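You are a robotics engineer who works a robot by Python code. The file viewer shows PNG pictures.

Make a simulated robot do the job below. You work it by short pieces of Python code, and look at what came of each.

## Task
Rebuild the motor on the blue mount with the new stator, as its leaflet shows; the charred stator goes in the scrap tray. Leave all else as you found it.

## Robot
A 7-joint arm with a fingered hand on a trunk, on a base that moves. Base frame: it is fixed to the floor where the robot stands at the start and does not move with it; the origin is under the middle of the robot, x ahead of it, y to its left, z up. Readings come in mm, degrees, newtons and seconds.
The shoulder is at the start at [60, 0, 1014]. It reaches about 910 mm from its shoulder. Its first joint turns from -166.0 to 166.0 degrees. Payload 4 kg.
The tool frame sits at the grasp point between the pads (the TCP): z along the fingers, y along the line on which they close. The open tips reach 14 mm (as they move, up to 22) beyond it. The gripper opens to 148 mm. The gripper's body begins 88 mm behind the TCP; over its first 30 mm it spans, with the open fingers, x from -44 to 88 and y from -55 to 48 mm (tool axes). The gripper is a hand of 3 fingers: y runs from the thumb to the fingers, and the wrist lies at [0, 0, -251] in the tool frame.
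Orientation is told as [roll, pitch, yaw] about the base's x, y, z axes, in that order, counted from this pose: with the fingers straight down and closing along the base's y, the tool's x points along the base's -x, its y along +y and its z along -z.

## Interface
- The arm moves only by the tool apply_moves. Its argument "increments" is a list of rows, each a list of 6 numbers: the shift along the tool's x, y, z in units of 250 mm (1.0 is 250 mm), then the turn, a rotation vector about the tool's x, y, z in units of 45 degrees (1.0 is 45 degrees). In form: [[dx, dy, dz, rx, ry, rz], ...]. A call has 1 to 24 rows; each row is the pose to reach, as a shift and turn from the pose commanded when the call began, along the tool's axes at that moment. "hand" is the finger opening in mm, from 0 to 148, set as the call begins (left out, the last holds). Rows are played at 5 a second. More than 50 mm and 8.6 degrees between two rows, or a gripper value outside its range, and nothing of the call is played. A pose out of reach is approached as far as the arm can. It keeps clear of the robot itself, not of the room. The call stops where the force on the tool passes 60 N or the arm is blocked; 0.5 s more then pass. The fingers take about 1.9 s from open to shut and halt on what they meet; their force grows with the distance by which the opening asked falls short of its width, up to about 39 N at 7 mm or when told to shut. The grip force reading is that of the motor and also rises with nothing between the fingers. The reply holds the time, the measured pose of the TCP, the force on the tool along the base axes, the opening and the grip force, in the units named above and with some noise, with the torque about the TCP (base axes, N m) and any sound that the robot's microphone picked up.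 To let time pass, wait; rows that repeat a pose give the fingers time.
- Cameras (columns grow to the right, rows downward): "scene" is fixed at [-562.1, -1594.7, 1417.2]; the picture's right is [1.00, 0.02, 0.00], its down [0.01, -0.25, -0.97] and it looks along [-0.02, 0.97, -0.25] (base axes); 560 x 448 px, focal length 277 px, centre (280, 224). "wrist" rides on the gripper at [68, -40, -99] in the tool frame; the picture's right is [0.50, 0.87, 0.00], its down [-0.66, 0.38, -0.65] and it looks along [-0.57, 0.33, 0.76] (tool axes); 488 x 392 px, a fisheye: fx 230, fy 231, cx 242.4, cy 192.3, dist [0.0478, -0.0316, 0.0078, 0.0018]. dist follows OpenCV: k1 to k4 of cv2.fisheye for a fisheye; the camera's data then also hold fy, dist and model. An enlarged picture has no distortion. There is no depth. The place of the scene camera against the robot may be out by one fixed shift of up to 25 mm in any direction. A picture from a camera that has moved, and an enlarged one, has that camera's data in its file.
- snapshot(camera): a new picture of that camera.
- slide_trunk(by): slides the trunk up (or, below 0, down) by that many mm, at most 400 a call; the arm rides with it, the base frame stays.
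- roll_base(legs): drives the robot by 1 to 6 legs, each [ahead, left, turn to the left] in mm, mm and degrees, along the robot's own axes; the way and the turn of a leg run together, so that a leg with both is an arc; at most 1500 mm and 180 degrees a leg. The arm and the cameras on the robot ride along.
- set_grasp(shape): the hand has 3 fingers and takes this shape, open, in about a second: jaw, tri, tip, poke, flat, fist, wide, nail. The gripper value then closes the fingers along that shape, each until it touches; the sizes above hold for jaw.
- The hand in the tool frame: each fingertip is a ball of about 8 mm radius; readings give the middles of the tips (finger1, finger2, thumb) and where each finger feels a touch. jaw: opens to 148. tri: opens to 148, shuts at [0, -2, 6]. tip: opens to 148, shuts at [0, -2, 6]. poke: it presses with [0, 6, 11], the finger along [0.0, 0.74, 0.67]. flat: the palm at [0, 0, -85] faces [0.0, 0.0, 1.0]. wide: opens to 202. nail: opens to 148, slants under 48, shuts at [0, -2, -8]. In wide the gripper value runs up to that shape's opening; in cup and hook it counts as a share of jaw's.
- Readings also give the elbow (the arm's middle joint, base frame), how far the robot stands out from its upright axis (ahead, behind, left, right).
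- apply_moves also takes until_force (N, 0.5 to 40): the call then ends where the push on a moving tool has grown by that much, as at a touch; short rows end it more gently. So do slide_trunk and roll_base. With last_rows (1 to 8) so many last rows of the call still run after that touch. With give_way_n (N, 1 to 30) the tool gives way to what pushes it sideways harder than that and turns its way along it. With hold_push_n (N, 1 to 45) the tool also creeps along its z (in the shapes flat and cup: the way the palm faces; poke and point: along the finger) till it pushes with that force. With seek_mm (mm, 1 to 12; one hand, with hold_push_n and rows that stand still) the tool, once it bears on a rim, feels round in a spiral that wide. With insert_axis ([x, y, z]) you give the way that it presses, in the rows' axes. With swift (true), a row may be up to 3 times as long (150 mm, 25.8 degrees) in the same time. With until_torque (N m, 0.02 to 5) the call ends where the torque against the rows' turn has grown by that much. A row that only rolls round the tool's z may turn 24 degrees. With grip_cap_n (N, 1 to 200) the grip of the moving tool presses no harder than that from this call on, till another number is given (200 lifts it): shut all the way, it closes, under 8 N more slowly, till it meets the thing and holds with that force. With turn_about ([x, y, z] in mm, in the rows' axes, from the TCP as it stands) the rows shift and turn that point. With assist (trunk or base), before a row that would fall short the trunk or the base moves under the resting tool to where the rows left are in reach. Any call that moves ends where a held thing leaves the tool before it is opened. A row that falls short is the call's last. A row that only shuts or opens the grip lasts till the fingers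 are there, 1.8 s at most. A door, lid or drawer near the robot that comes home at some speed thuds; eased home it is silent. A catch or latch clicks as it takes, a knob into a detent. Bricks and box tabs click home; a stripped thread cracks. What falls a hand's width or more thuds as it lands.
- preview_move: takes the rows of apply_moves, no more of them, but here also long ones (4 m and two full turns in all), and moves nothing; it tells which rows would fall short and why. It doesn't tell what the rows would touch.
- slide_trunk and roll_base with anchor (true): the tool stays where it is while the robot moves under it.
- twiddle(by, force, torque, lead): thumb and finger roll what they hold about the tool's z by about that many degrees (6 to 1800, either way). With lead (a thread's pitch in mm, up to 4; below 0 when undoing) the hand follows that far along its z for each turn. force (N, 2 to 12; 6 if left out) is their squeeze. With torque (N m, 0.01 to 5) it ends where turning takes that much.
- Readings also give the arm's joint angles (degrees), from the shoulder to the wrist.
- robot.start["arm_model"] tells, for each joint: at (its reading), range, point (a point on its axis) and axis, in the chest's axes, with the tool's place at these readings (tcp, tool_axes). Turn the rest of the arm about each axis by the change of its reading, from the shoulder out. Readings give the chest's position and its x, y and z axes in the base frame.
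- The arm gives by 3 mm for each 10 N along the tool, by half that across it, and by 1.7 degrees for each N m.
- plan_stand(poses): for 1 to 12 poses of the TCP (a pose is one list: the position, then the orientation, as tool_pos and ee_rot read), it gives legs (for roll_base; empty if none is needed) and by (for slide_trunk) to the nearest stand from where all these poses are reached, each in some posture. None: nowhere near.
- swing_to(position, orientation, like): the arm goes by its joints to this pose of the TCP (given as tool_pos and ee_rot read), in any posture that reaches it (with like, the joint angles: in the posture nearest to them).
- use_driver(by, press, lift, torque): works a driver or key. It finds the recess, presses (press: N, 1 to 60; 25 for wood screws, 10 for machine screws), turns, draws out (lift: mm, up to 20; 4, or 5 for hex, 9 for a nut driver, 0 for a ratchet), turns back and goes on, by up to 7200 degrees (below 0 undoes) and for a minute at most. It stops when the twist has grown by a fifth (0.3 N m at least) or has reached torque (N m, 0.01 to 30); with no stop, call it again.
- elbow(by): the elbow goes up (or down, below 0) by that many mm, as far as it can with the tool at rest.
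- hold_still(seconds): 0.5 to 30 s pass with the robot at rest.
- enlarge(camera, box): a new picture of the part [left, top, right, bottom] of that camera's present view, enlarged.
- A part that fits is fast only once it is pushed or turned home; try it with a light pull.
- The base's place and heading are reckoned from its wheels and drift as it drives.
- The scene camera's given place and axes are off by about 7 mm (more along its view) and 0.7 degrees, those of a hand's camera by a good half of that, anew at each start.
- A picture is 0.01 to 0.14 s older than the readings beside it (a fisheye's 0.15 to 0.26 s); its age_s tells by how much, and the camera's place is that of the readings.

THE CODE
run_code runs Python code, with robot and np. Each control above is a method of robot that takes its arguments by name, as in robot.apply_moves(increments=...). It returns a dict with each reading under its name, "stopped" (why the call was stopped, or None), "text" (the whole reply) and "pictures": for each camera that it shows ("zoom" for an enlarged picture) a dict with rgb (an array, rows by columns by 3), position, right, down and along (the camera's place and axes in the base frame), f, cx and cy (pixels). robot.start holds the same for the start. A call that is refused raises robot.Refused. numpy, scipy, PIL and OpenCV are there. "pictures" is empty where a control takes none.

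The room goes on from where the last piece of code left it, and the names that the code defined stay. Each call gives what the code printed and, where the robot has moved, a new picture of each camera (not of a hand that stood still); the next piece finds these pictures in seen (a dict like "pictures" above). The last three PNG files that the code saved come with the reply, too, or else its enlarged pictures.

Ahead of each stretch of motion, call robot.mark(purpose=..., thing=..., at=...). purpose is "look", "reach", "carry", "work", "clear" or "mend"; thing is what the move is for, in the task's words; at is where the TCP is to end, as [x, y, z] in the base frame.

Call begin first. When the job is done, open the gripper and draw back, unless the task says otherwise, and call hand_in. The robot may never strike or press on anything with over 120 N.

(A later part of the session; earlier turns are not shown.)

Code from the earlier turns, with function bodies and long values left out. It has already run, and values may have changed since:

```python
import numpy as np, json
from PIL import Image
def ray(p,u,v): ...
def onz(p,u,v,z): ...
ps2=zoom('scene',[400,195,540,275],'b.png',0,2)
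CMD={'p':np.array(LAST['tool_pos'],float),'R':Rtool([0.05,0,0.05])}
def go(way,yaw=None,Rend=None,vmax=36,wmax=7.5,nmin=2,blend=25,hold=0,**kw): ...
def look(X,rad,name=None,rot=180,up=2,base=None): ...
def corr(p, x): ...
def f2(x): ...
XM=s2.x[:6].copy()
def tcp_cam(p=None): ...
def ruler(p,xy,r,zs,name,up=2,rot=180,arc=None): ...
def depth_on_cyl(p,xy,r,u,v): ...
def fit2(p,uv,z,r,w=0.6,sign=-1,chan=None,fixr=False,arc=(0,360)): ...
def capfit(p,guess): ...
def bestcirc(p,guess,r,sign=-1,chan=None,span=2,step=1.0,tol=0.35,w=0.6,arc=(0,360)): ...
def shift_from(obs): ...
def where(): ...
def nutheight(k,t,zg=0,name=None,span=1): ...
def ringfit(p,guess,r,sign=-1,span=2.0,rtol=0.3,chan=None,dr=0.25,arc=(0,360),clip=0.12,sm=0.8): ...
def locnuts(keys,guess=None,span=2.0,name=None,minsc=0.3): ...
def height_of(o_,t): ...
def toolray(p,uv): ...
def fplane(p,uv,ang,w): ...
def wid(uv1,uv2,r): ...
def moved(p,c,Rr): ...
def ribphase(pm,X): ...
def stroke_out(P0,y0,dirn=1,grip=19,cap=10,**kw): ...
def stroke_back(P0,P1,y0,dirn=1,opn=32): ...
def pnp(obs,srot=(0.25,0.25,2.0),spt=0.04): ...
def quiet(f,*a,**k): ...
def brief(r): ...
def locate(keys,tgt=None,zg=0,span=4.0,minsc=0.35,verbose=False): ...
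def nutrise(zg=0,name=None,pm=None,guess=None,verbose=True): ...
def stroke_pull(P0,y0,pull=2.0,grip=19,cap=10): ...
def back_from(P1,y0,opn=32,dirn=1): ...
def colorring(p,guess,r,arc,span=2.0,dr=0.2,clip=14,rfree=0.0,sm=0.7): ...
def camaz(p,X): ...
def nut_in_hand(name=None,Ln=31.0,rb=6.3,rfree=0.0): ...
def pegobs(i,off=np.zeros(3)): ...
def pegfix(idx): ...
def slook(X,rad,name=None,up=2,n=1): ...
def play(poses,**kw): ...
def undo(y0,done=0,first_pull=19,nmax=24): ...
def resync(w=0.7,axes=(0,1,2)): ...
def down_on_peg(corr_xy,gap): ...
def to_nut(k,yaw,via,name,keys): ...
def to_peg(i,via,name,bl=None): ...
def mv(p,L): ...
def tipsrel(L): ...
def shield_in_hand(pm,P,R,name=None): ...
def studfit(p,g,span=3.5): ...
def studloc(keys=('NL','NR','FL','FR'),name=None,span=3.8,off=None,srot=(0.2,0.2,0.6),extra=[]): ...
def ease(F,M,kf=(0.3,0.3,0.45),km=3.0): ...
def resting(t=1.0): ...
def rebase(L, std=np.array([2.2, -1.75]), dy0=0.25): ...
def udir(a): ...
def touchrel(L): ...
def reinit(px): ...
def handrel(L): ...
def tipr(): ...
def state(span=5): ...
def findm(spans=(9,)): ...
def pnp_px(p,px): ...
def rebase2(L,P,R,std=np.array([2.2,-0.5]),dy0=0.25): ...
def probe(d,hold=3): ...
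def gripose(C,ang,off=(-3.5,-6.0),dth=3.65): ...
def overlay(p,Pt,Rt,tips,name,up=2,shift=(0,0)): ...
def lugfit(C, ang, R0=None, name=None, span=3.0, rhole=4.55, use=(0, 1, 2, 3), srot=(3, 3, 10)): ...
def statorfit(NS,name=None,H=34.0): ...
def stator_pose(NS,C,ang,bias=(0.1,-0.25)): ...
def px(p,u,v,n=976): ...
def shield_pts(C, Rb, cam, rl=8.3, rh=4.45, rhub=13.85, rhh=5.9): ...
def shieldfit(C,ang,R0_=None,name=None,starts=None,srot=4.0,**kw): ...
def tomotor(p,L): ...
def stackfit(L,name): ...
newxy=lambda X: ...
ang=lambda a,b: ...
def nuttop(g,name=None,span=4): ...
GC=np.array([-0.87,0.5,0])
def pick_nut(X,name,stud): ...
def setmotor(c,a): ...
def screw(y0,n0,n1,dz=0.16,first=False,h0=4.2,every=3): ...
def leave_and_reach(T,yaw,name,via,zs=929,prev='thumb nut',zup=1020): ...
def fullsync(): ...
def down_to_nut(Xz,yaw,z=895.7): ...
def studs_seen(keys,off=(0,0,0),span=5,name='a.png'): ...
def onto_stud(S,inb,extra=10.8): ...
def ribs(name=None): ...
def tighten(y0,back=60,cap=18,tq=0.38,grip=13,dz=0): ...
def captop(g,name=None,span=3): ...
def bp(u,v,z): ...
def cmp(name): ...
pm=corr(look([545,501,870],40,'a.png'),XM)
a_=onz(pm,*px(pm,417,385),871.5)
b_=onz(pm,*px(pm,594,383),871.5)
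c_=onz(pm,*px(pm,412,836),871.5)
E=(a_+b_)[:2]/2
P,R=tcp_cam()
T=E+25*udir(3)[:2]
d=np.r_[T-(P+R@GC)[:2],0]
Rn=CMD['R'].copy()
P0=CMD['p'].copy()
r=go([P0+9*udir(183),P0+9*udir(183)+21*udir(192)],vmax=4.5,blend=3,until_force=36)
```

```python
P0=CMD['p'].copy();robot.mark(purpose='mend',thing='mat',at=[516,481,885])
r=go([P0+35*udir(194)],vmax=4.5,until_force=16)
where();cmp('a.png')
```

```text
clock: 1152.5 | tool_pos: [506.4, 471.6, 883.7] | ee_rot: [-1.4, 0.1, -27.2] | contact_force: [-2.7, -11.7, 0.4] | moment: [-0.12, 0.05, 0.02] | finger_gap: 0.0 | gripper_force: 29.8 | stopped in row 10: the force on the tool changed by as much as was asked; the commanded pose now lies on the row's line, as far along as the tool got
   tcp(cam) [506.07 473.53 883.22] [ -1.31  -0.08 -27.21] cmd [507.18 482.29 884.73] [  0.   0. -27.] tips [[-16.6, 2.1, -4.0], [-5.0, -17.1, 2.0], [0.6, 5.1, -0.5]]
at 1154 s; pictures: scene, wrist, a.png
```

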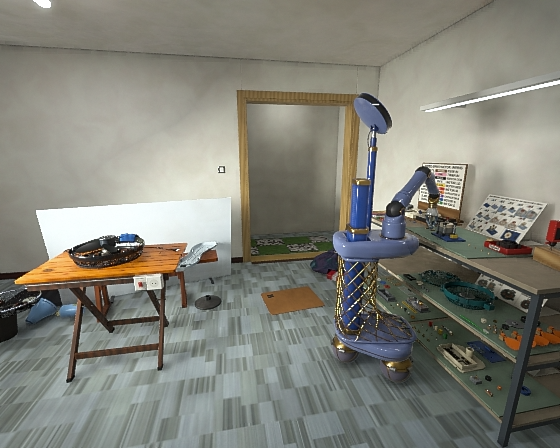

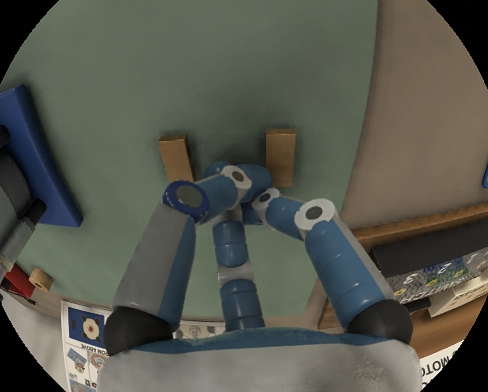

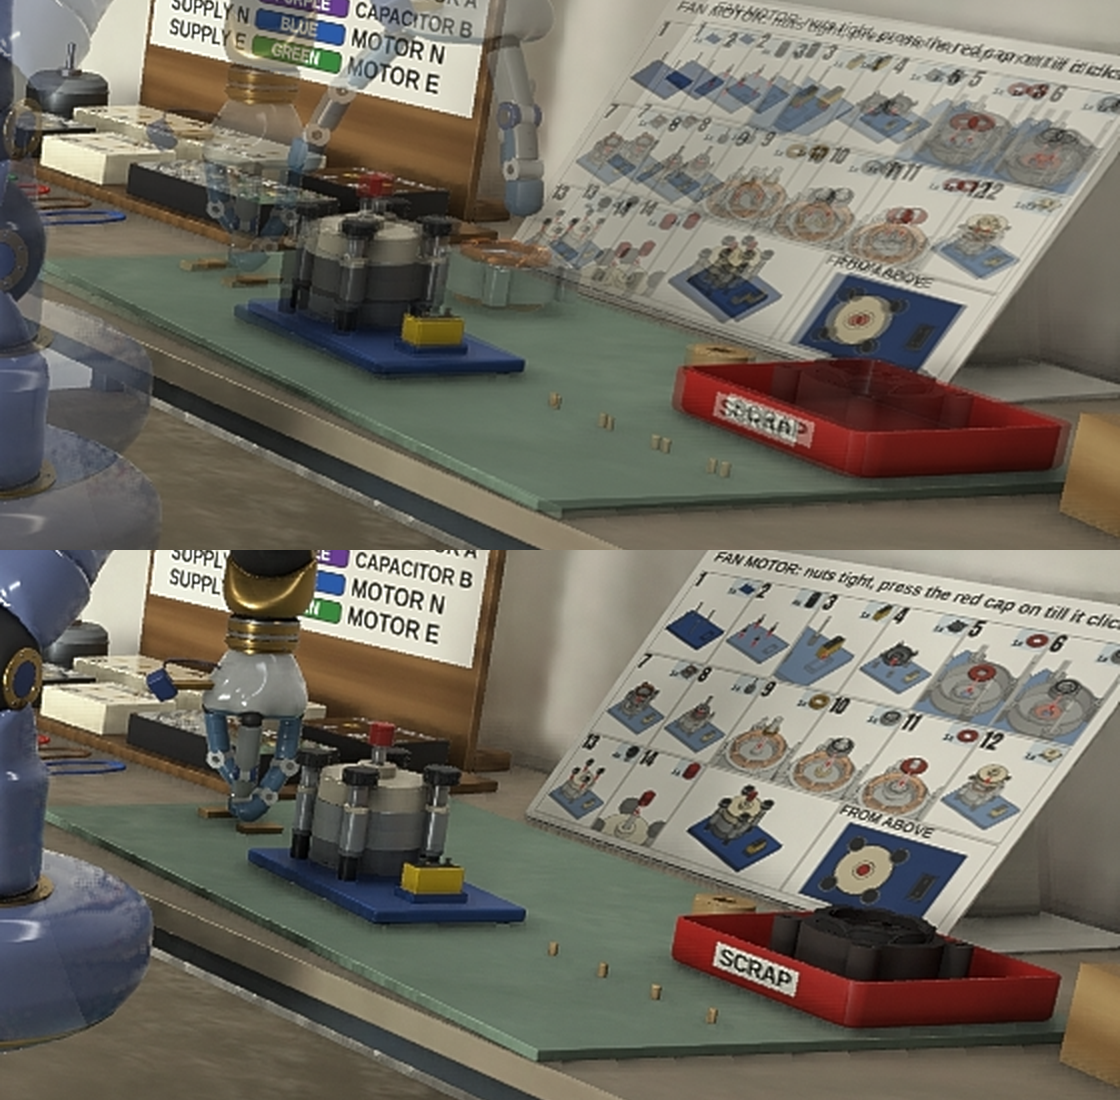

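```python
P0=CMD['p'].copy();P,R=tcp_cam()
robot.mark(purpose='clear',thing='mat',at=[500,470,1060])
r=go([[P0[0],P0[1]-7,905],[P0[0]-4,P0[1]-10,1060]],vmax=26,blend=10,hold=1,hand=80,grip_cap_n=200)
where();cmp('a.png')
pm=corr(look([505,260,940],80,'b.png'),XM)
```

```text
clock: 1158.3 | tool_pos: [504.8, 470.7, 1058.9] | ee_rot: [-0.9, 0.0, -27.2] | contact_force: [-0.4, -0.2, 0.3] | moment: [-0.02, -0.01, -0.01] | finger_gap: 80.0 | gripper_force: 0.0
   tcp(cam) [ 504.97  469.59 1059.02] [ -0.85   0.09 -27.19] cmd [ 503.18  472.29 1060.  ] [  0.   0. -27.] tips [[41.2, 23.7, 5.8], [-41.2, 23.8, 6.3], [-0.4, -48.9, 5.7]]
at 1158 s; pictures: scene, wrist, a.png, b.png
```

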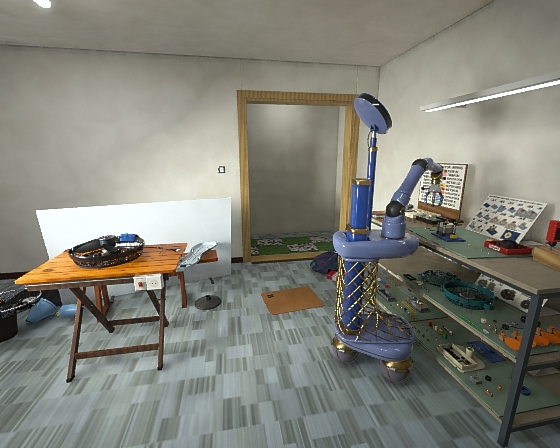

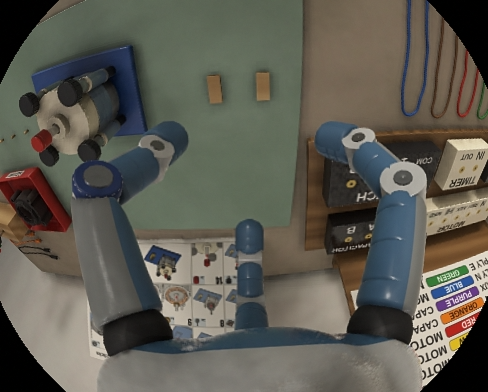

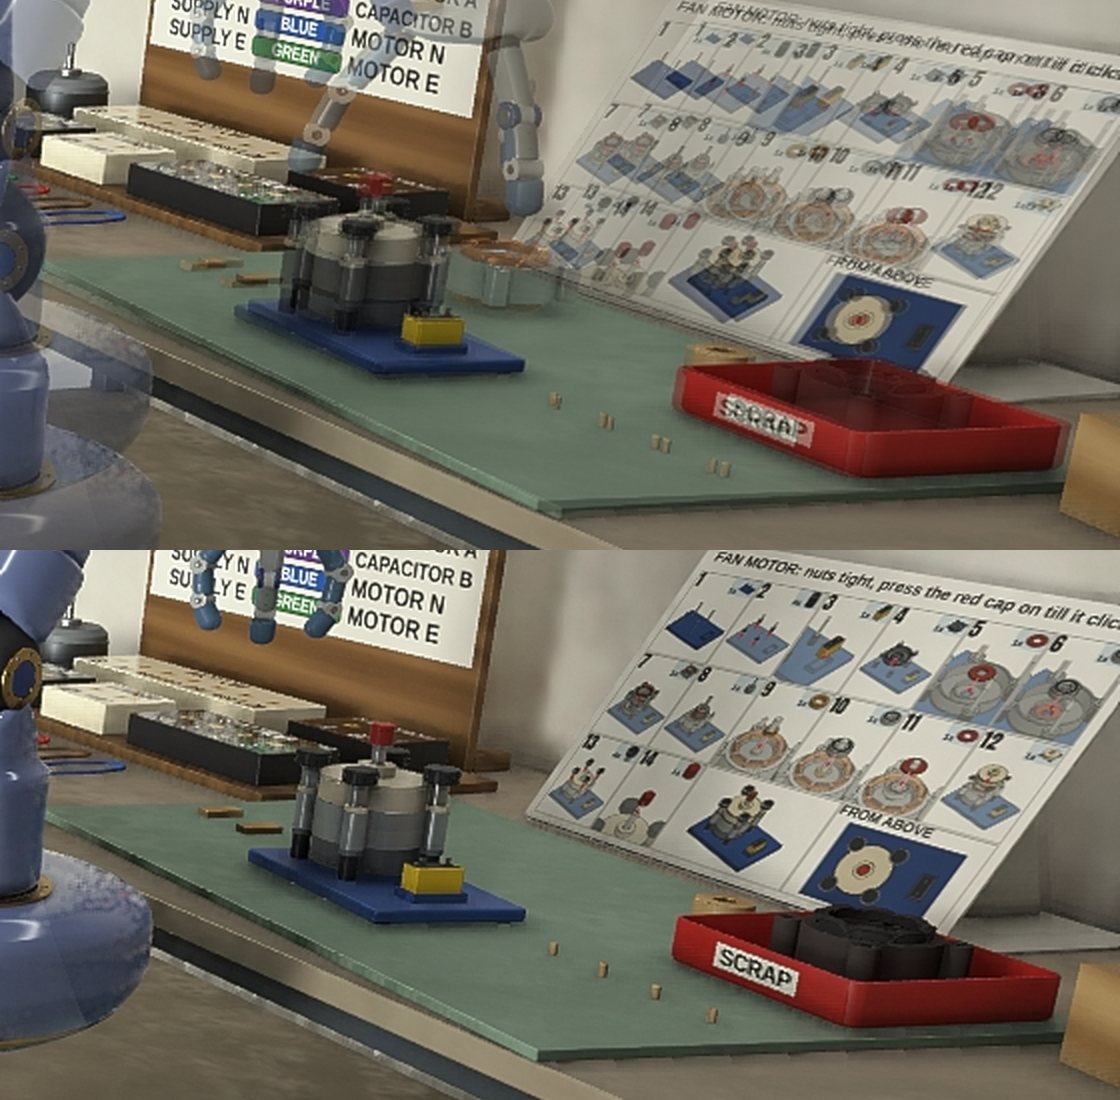

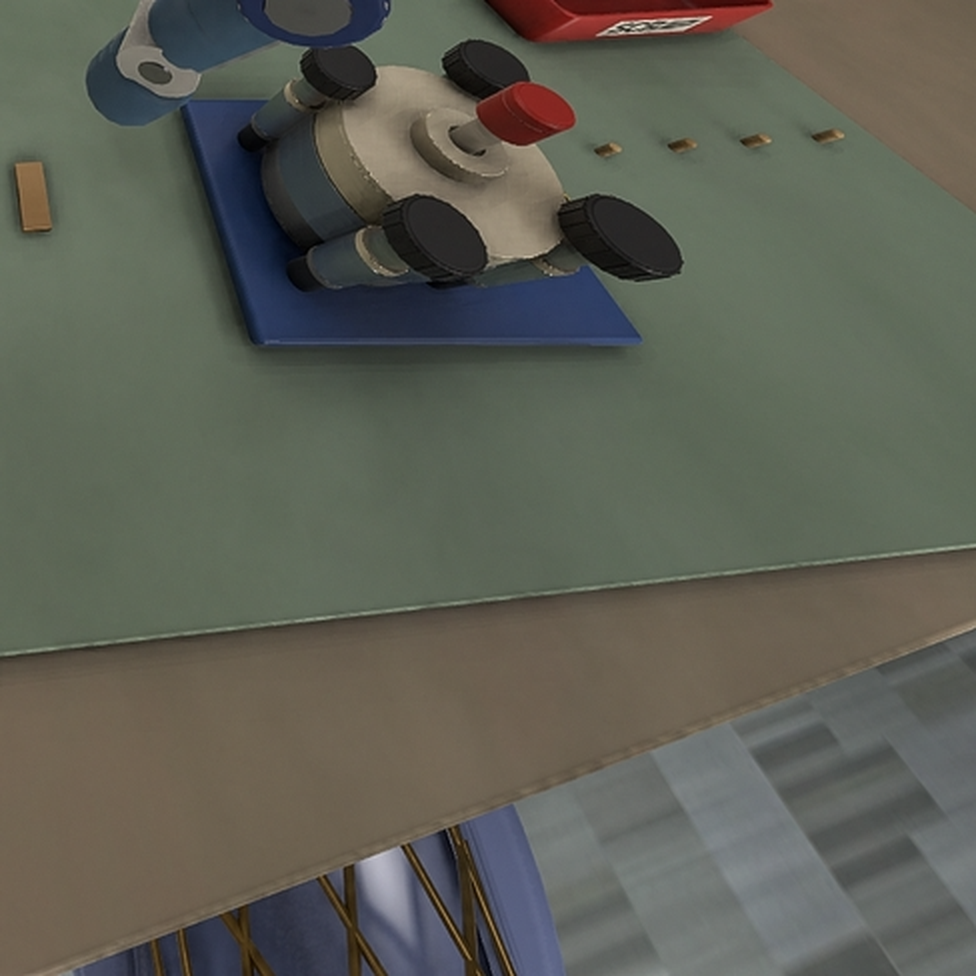

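```python
import cv2
now=robot.enlarge(camera='scene',box=[400,179,540,291])['pictures']['zoom']
A=np.array(Image.fromarray(ps2['rgb']).resize((1120,896),Image.LANCZOS).convert('L'));B=np.array(Image.fromarray(now['rgb']).resize((1120,896),Image.LANCZOS).convert('L'))
b0=onz(now,527/2,(268+130)/2,862);b1=onz(now,962/2,(372+130)/2,862);e1=(b1-b0)/np.linalg.norm(b1-b0);hz=np.array([-e1[1],e1[0],0])
def onplane(u,v,lean):
    n=hz*np.cos(lean)-np.array([0,0,1])*np.sin(lean);o,d=ray(now,u/2,v/2);return o+d*((b0-o)@n)/(d@n)
le=min(np.radians(np.arange(5,50,0.5)),key=lambda l:abs((onplane(706,131,l)-b0)@e1));print(b0,b1,np.degrees(le))
PA=[];PB=[]
for (u_,v_) in ((697,210),(757,220),(820,232),(890,240),(632,292),(700,308),(755,330),(820,350),(898,365),(985,372),(745,422),(865,448),(975,268),(1063,290)):
    t=B[v_-20:v_+20,u_-24:u_+24];s=cv2.matchTemplate(A[v_-35:v_+40,u_-75:min(u_+45,1120)],t,cv2.TM_CCOEFF_NORMED);j,i=np.unravel_index(s.argmax(),s.shape)
    ua,va=u_-75+i+24,v_-35+j+20;Xb=onplane(u_,v_,le);Xa=onz(now,ua/2,va/2,Xb[2])
    if s.max()>0.7: PA.append(Xa[:2]);PB.append(Xb[:2]);print((u_,v_),round(float(s.max()),2),Xb,Xb-Xa)
PA=np.array(PA);PB=np.array(PB);print('mean shift',(PB-PA).mean(0))
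sp=slook([505,258,945],80,'a.png',n=2)
sp=slook([720,-15,900],110,'b.png',n=2)
```

```text
[814.92 481.1  862.  ] [965.83 160.95 862.  ] 40.0
(697, 210) 0.96 [ 964.5   512.21 1039.06] [31.28  0.66  0.  ]
(757, 220) 0.94 [ 986.4   464.53 1038.44] [24.19 -4.53  0.  ]
(820, 232) 0.94 [1007.8   415.59 1036.63] [19.97 -4.37  0.  ]
(890, 240) 0.97 [1032.48  367.49 1038.8 ] [16.76 -4.24  0.  ]
(632, 292) 0.95 [903.76 492.49 963.56] [29.39  0.62  0.  ]
(700, 308) 0.94 [928.28 435.62 961.1 ] [24.01  0.51  0.  ]
(755, 330) 0.9 [943.85 385.28 952.3 ] [19.85  0.42  0.  ]
(820, 350) 0.92 [963.54 332.78 946.84] [15.83  0.34  0.  ]
(898, 365) 0.91 [989.15 278.97 947.1 ] [ 9.26 -3.27  0.  ]
(985, 372) 0.92 [1019.59  228.32  954.19] [ 5.58 -3.21  0.  ]
(745, 422) 0.95 [906.42 326.99 882.33] [16.48  3.59  0.  ]
(865, 448) 0.93 [946.8  243.32 883.34] [7.63 0.16 0.  ]
(975, 268) 0.94 [1054.02  300.03 1027.75] [11.99 -3.93  0.  ]
(1063, 290) 0.88 [1077.49  238.95 1022.01] [ 3.3  -7.69  0.  ]
mean shift [16.82 -1.78]
at 1158 s; pictures: a.png, b.png
```

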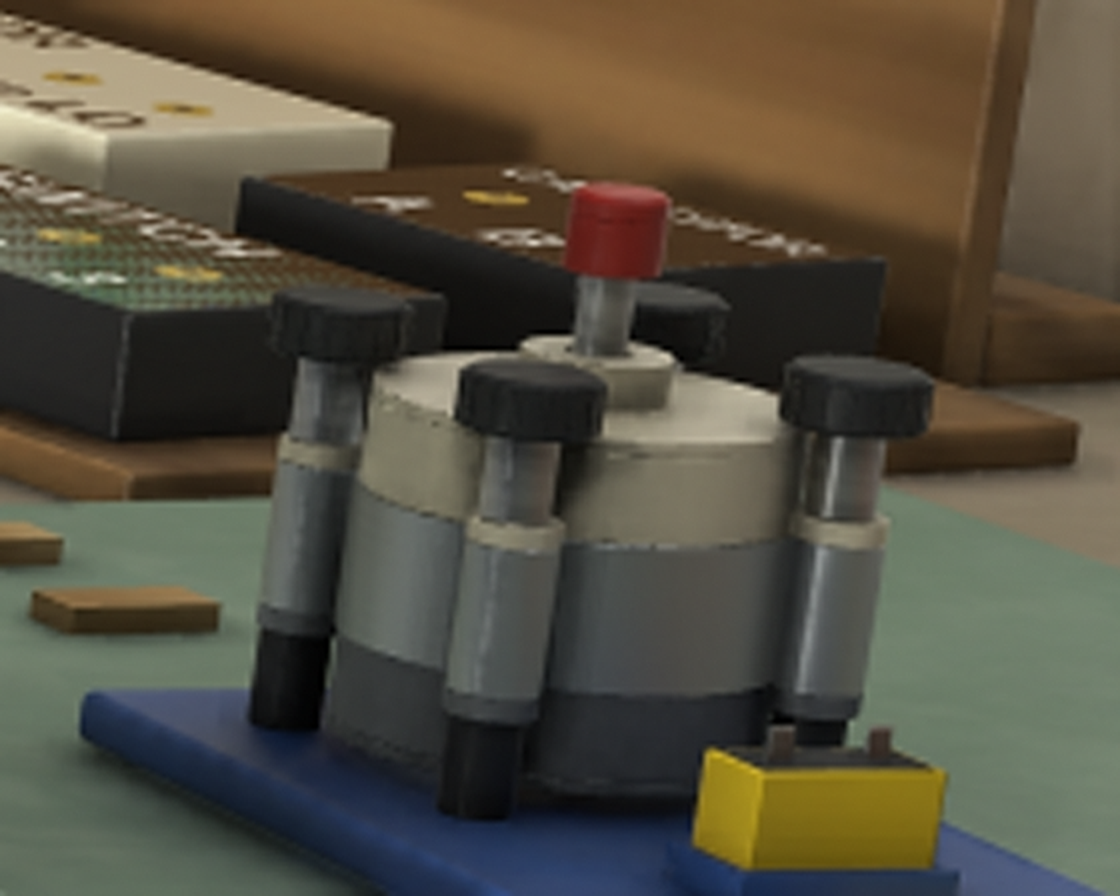

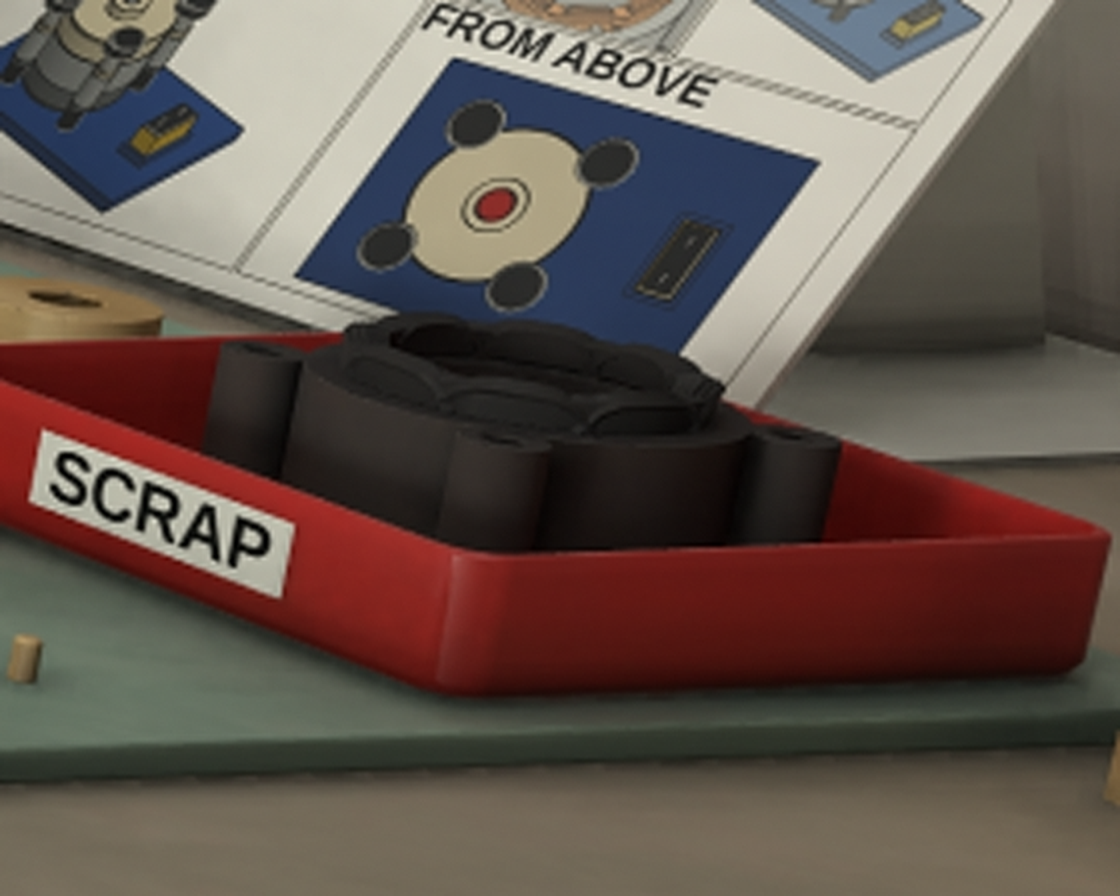

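Request:
hand_in()

```text
Handed in.
```

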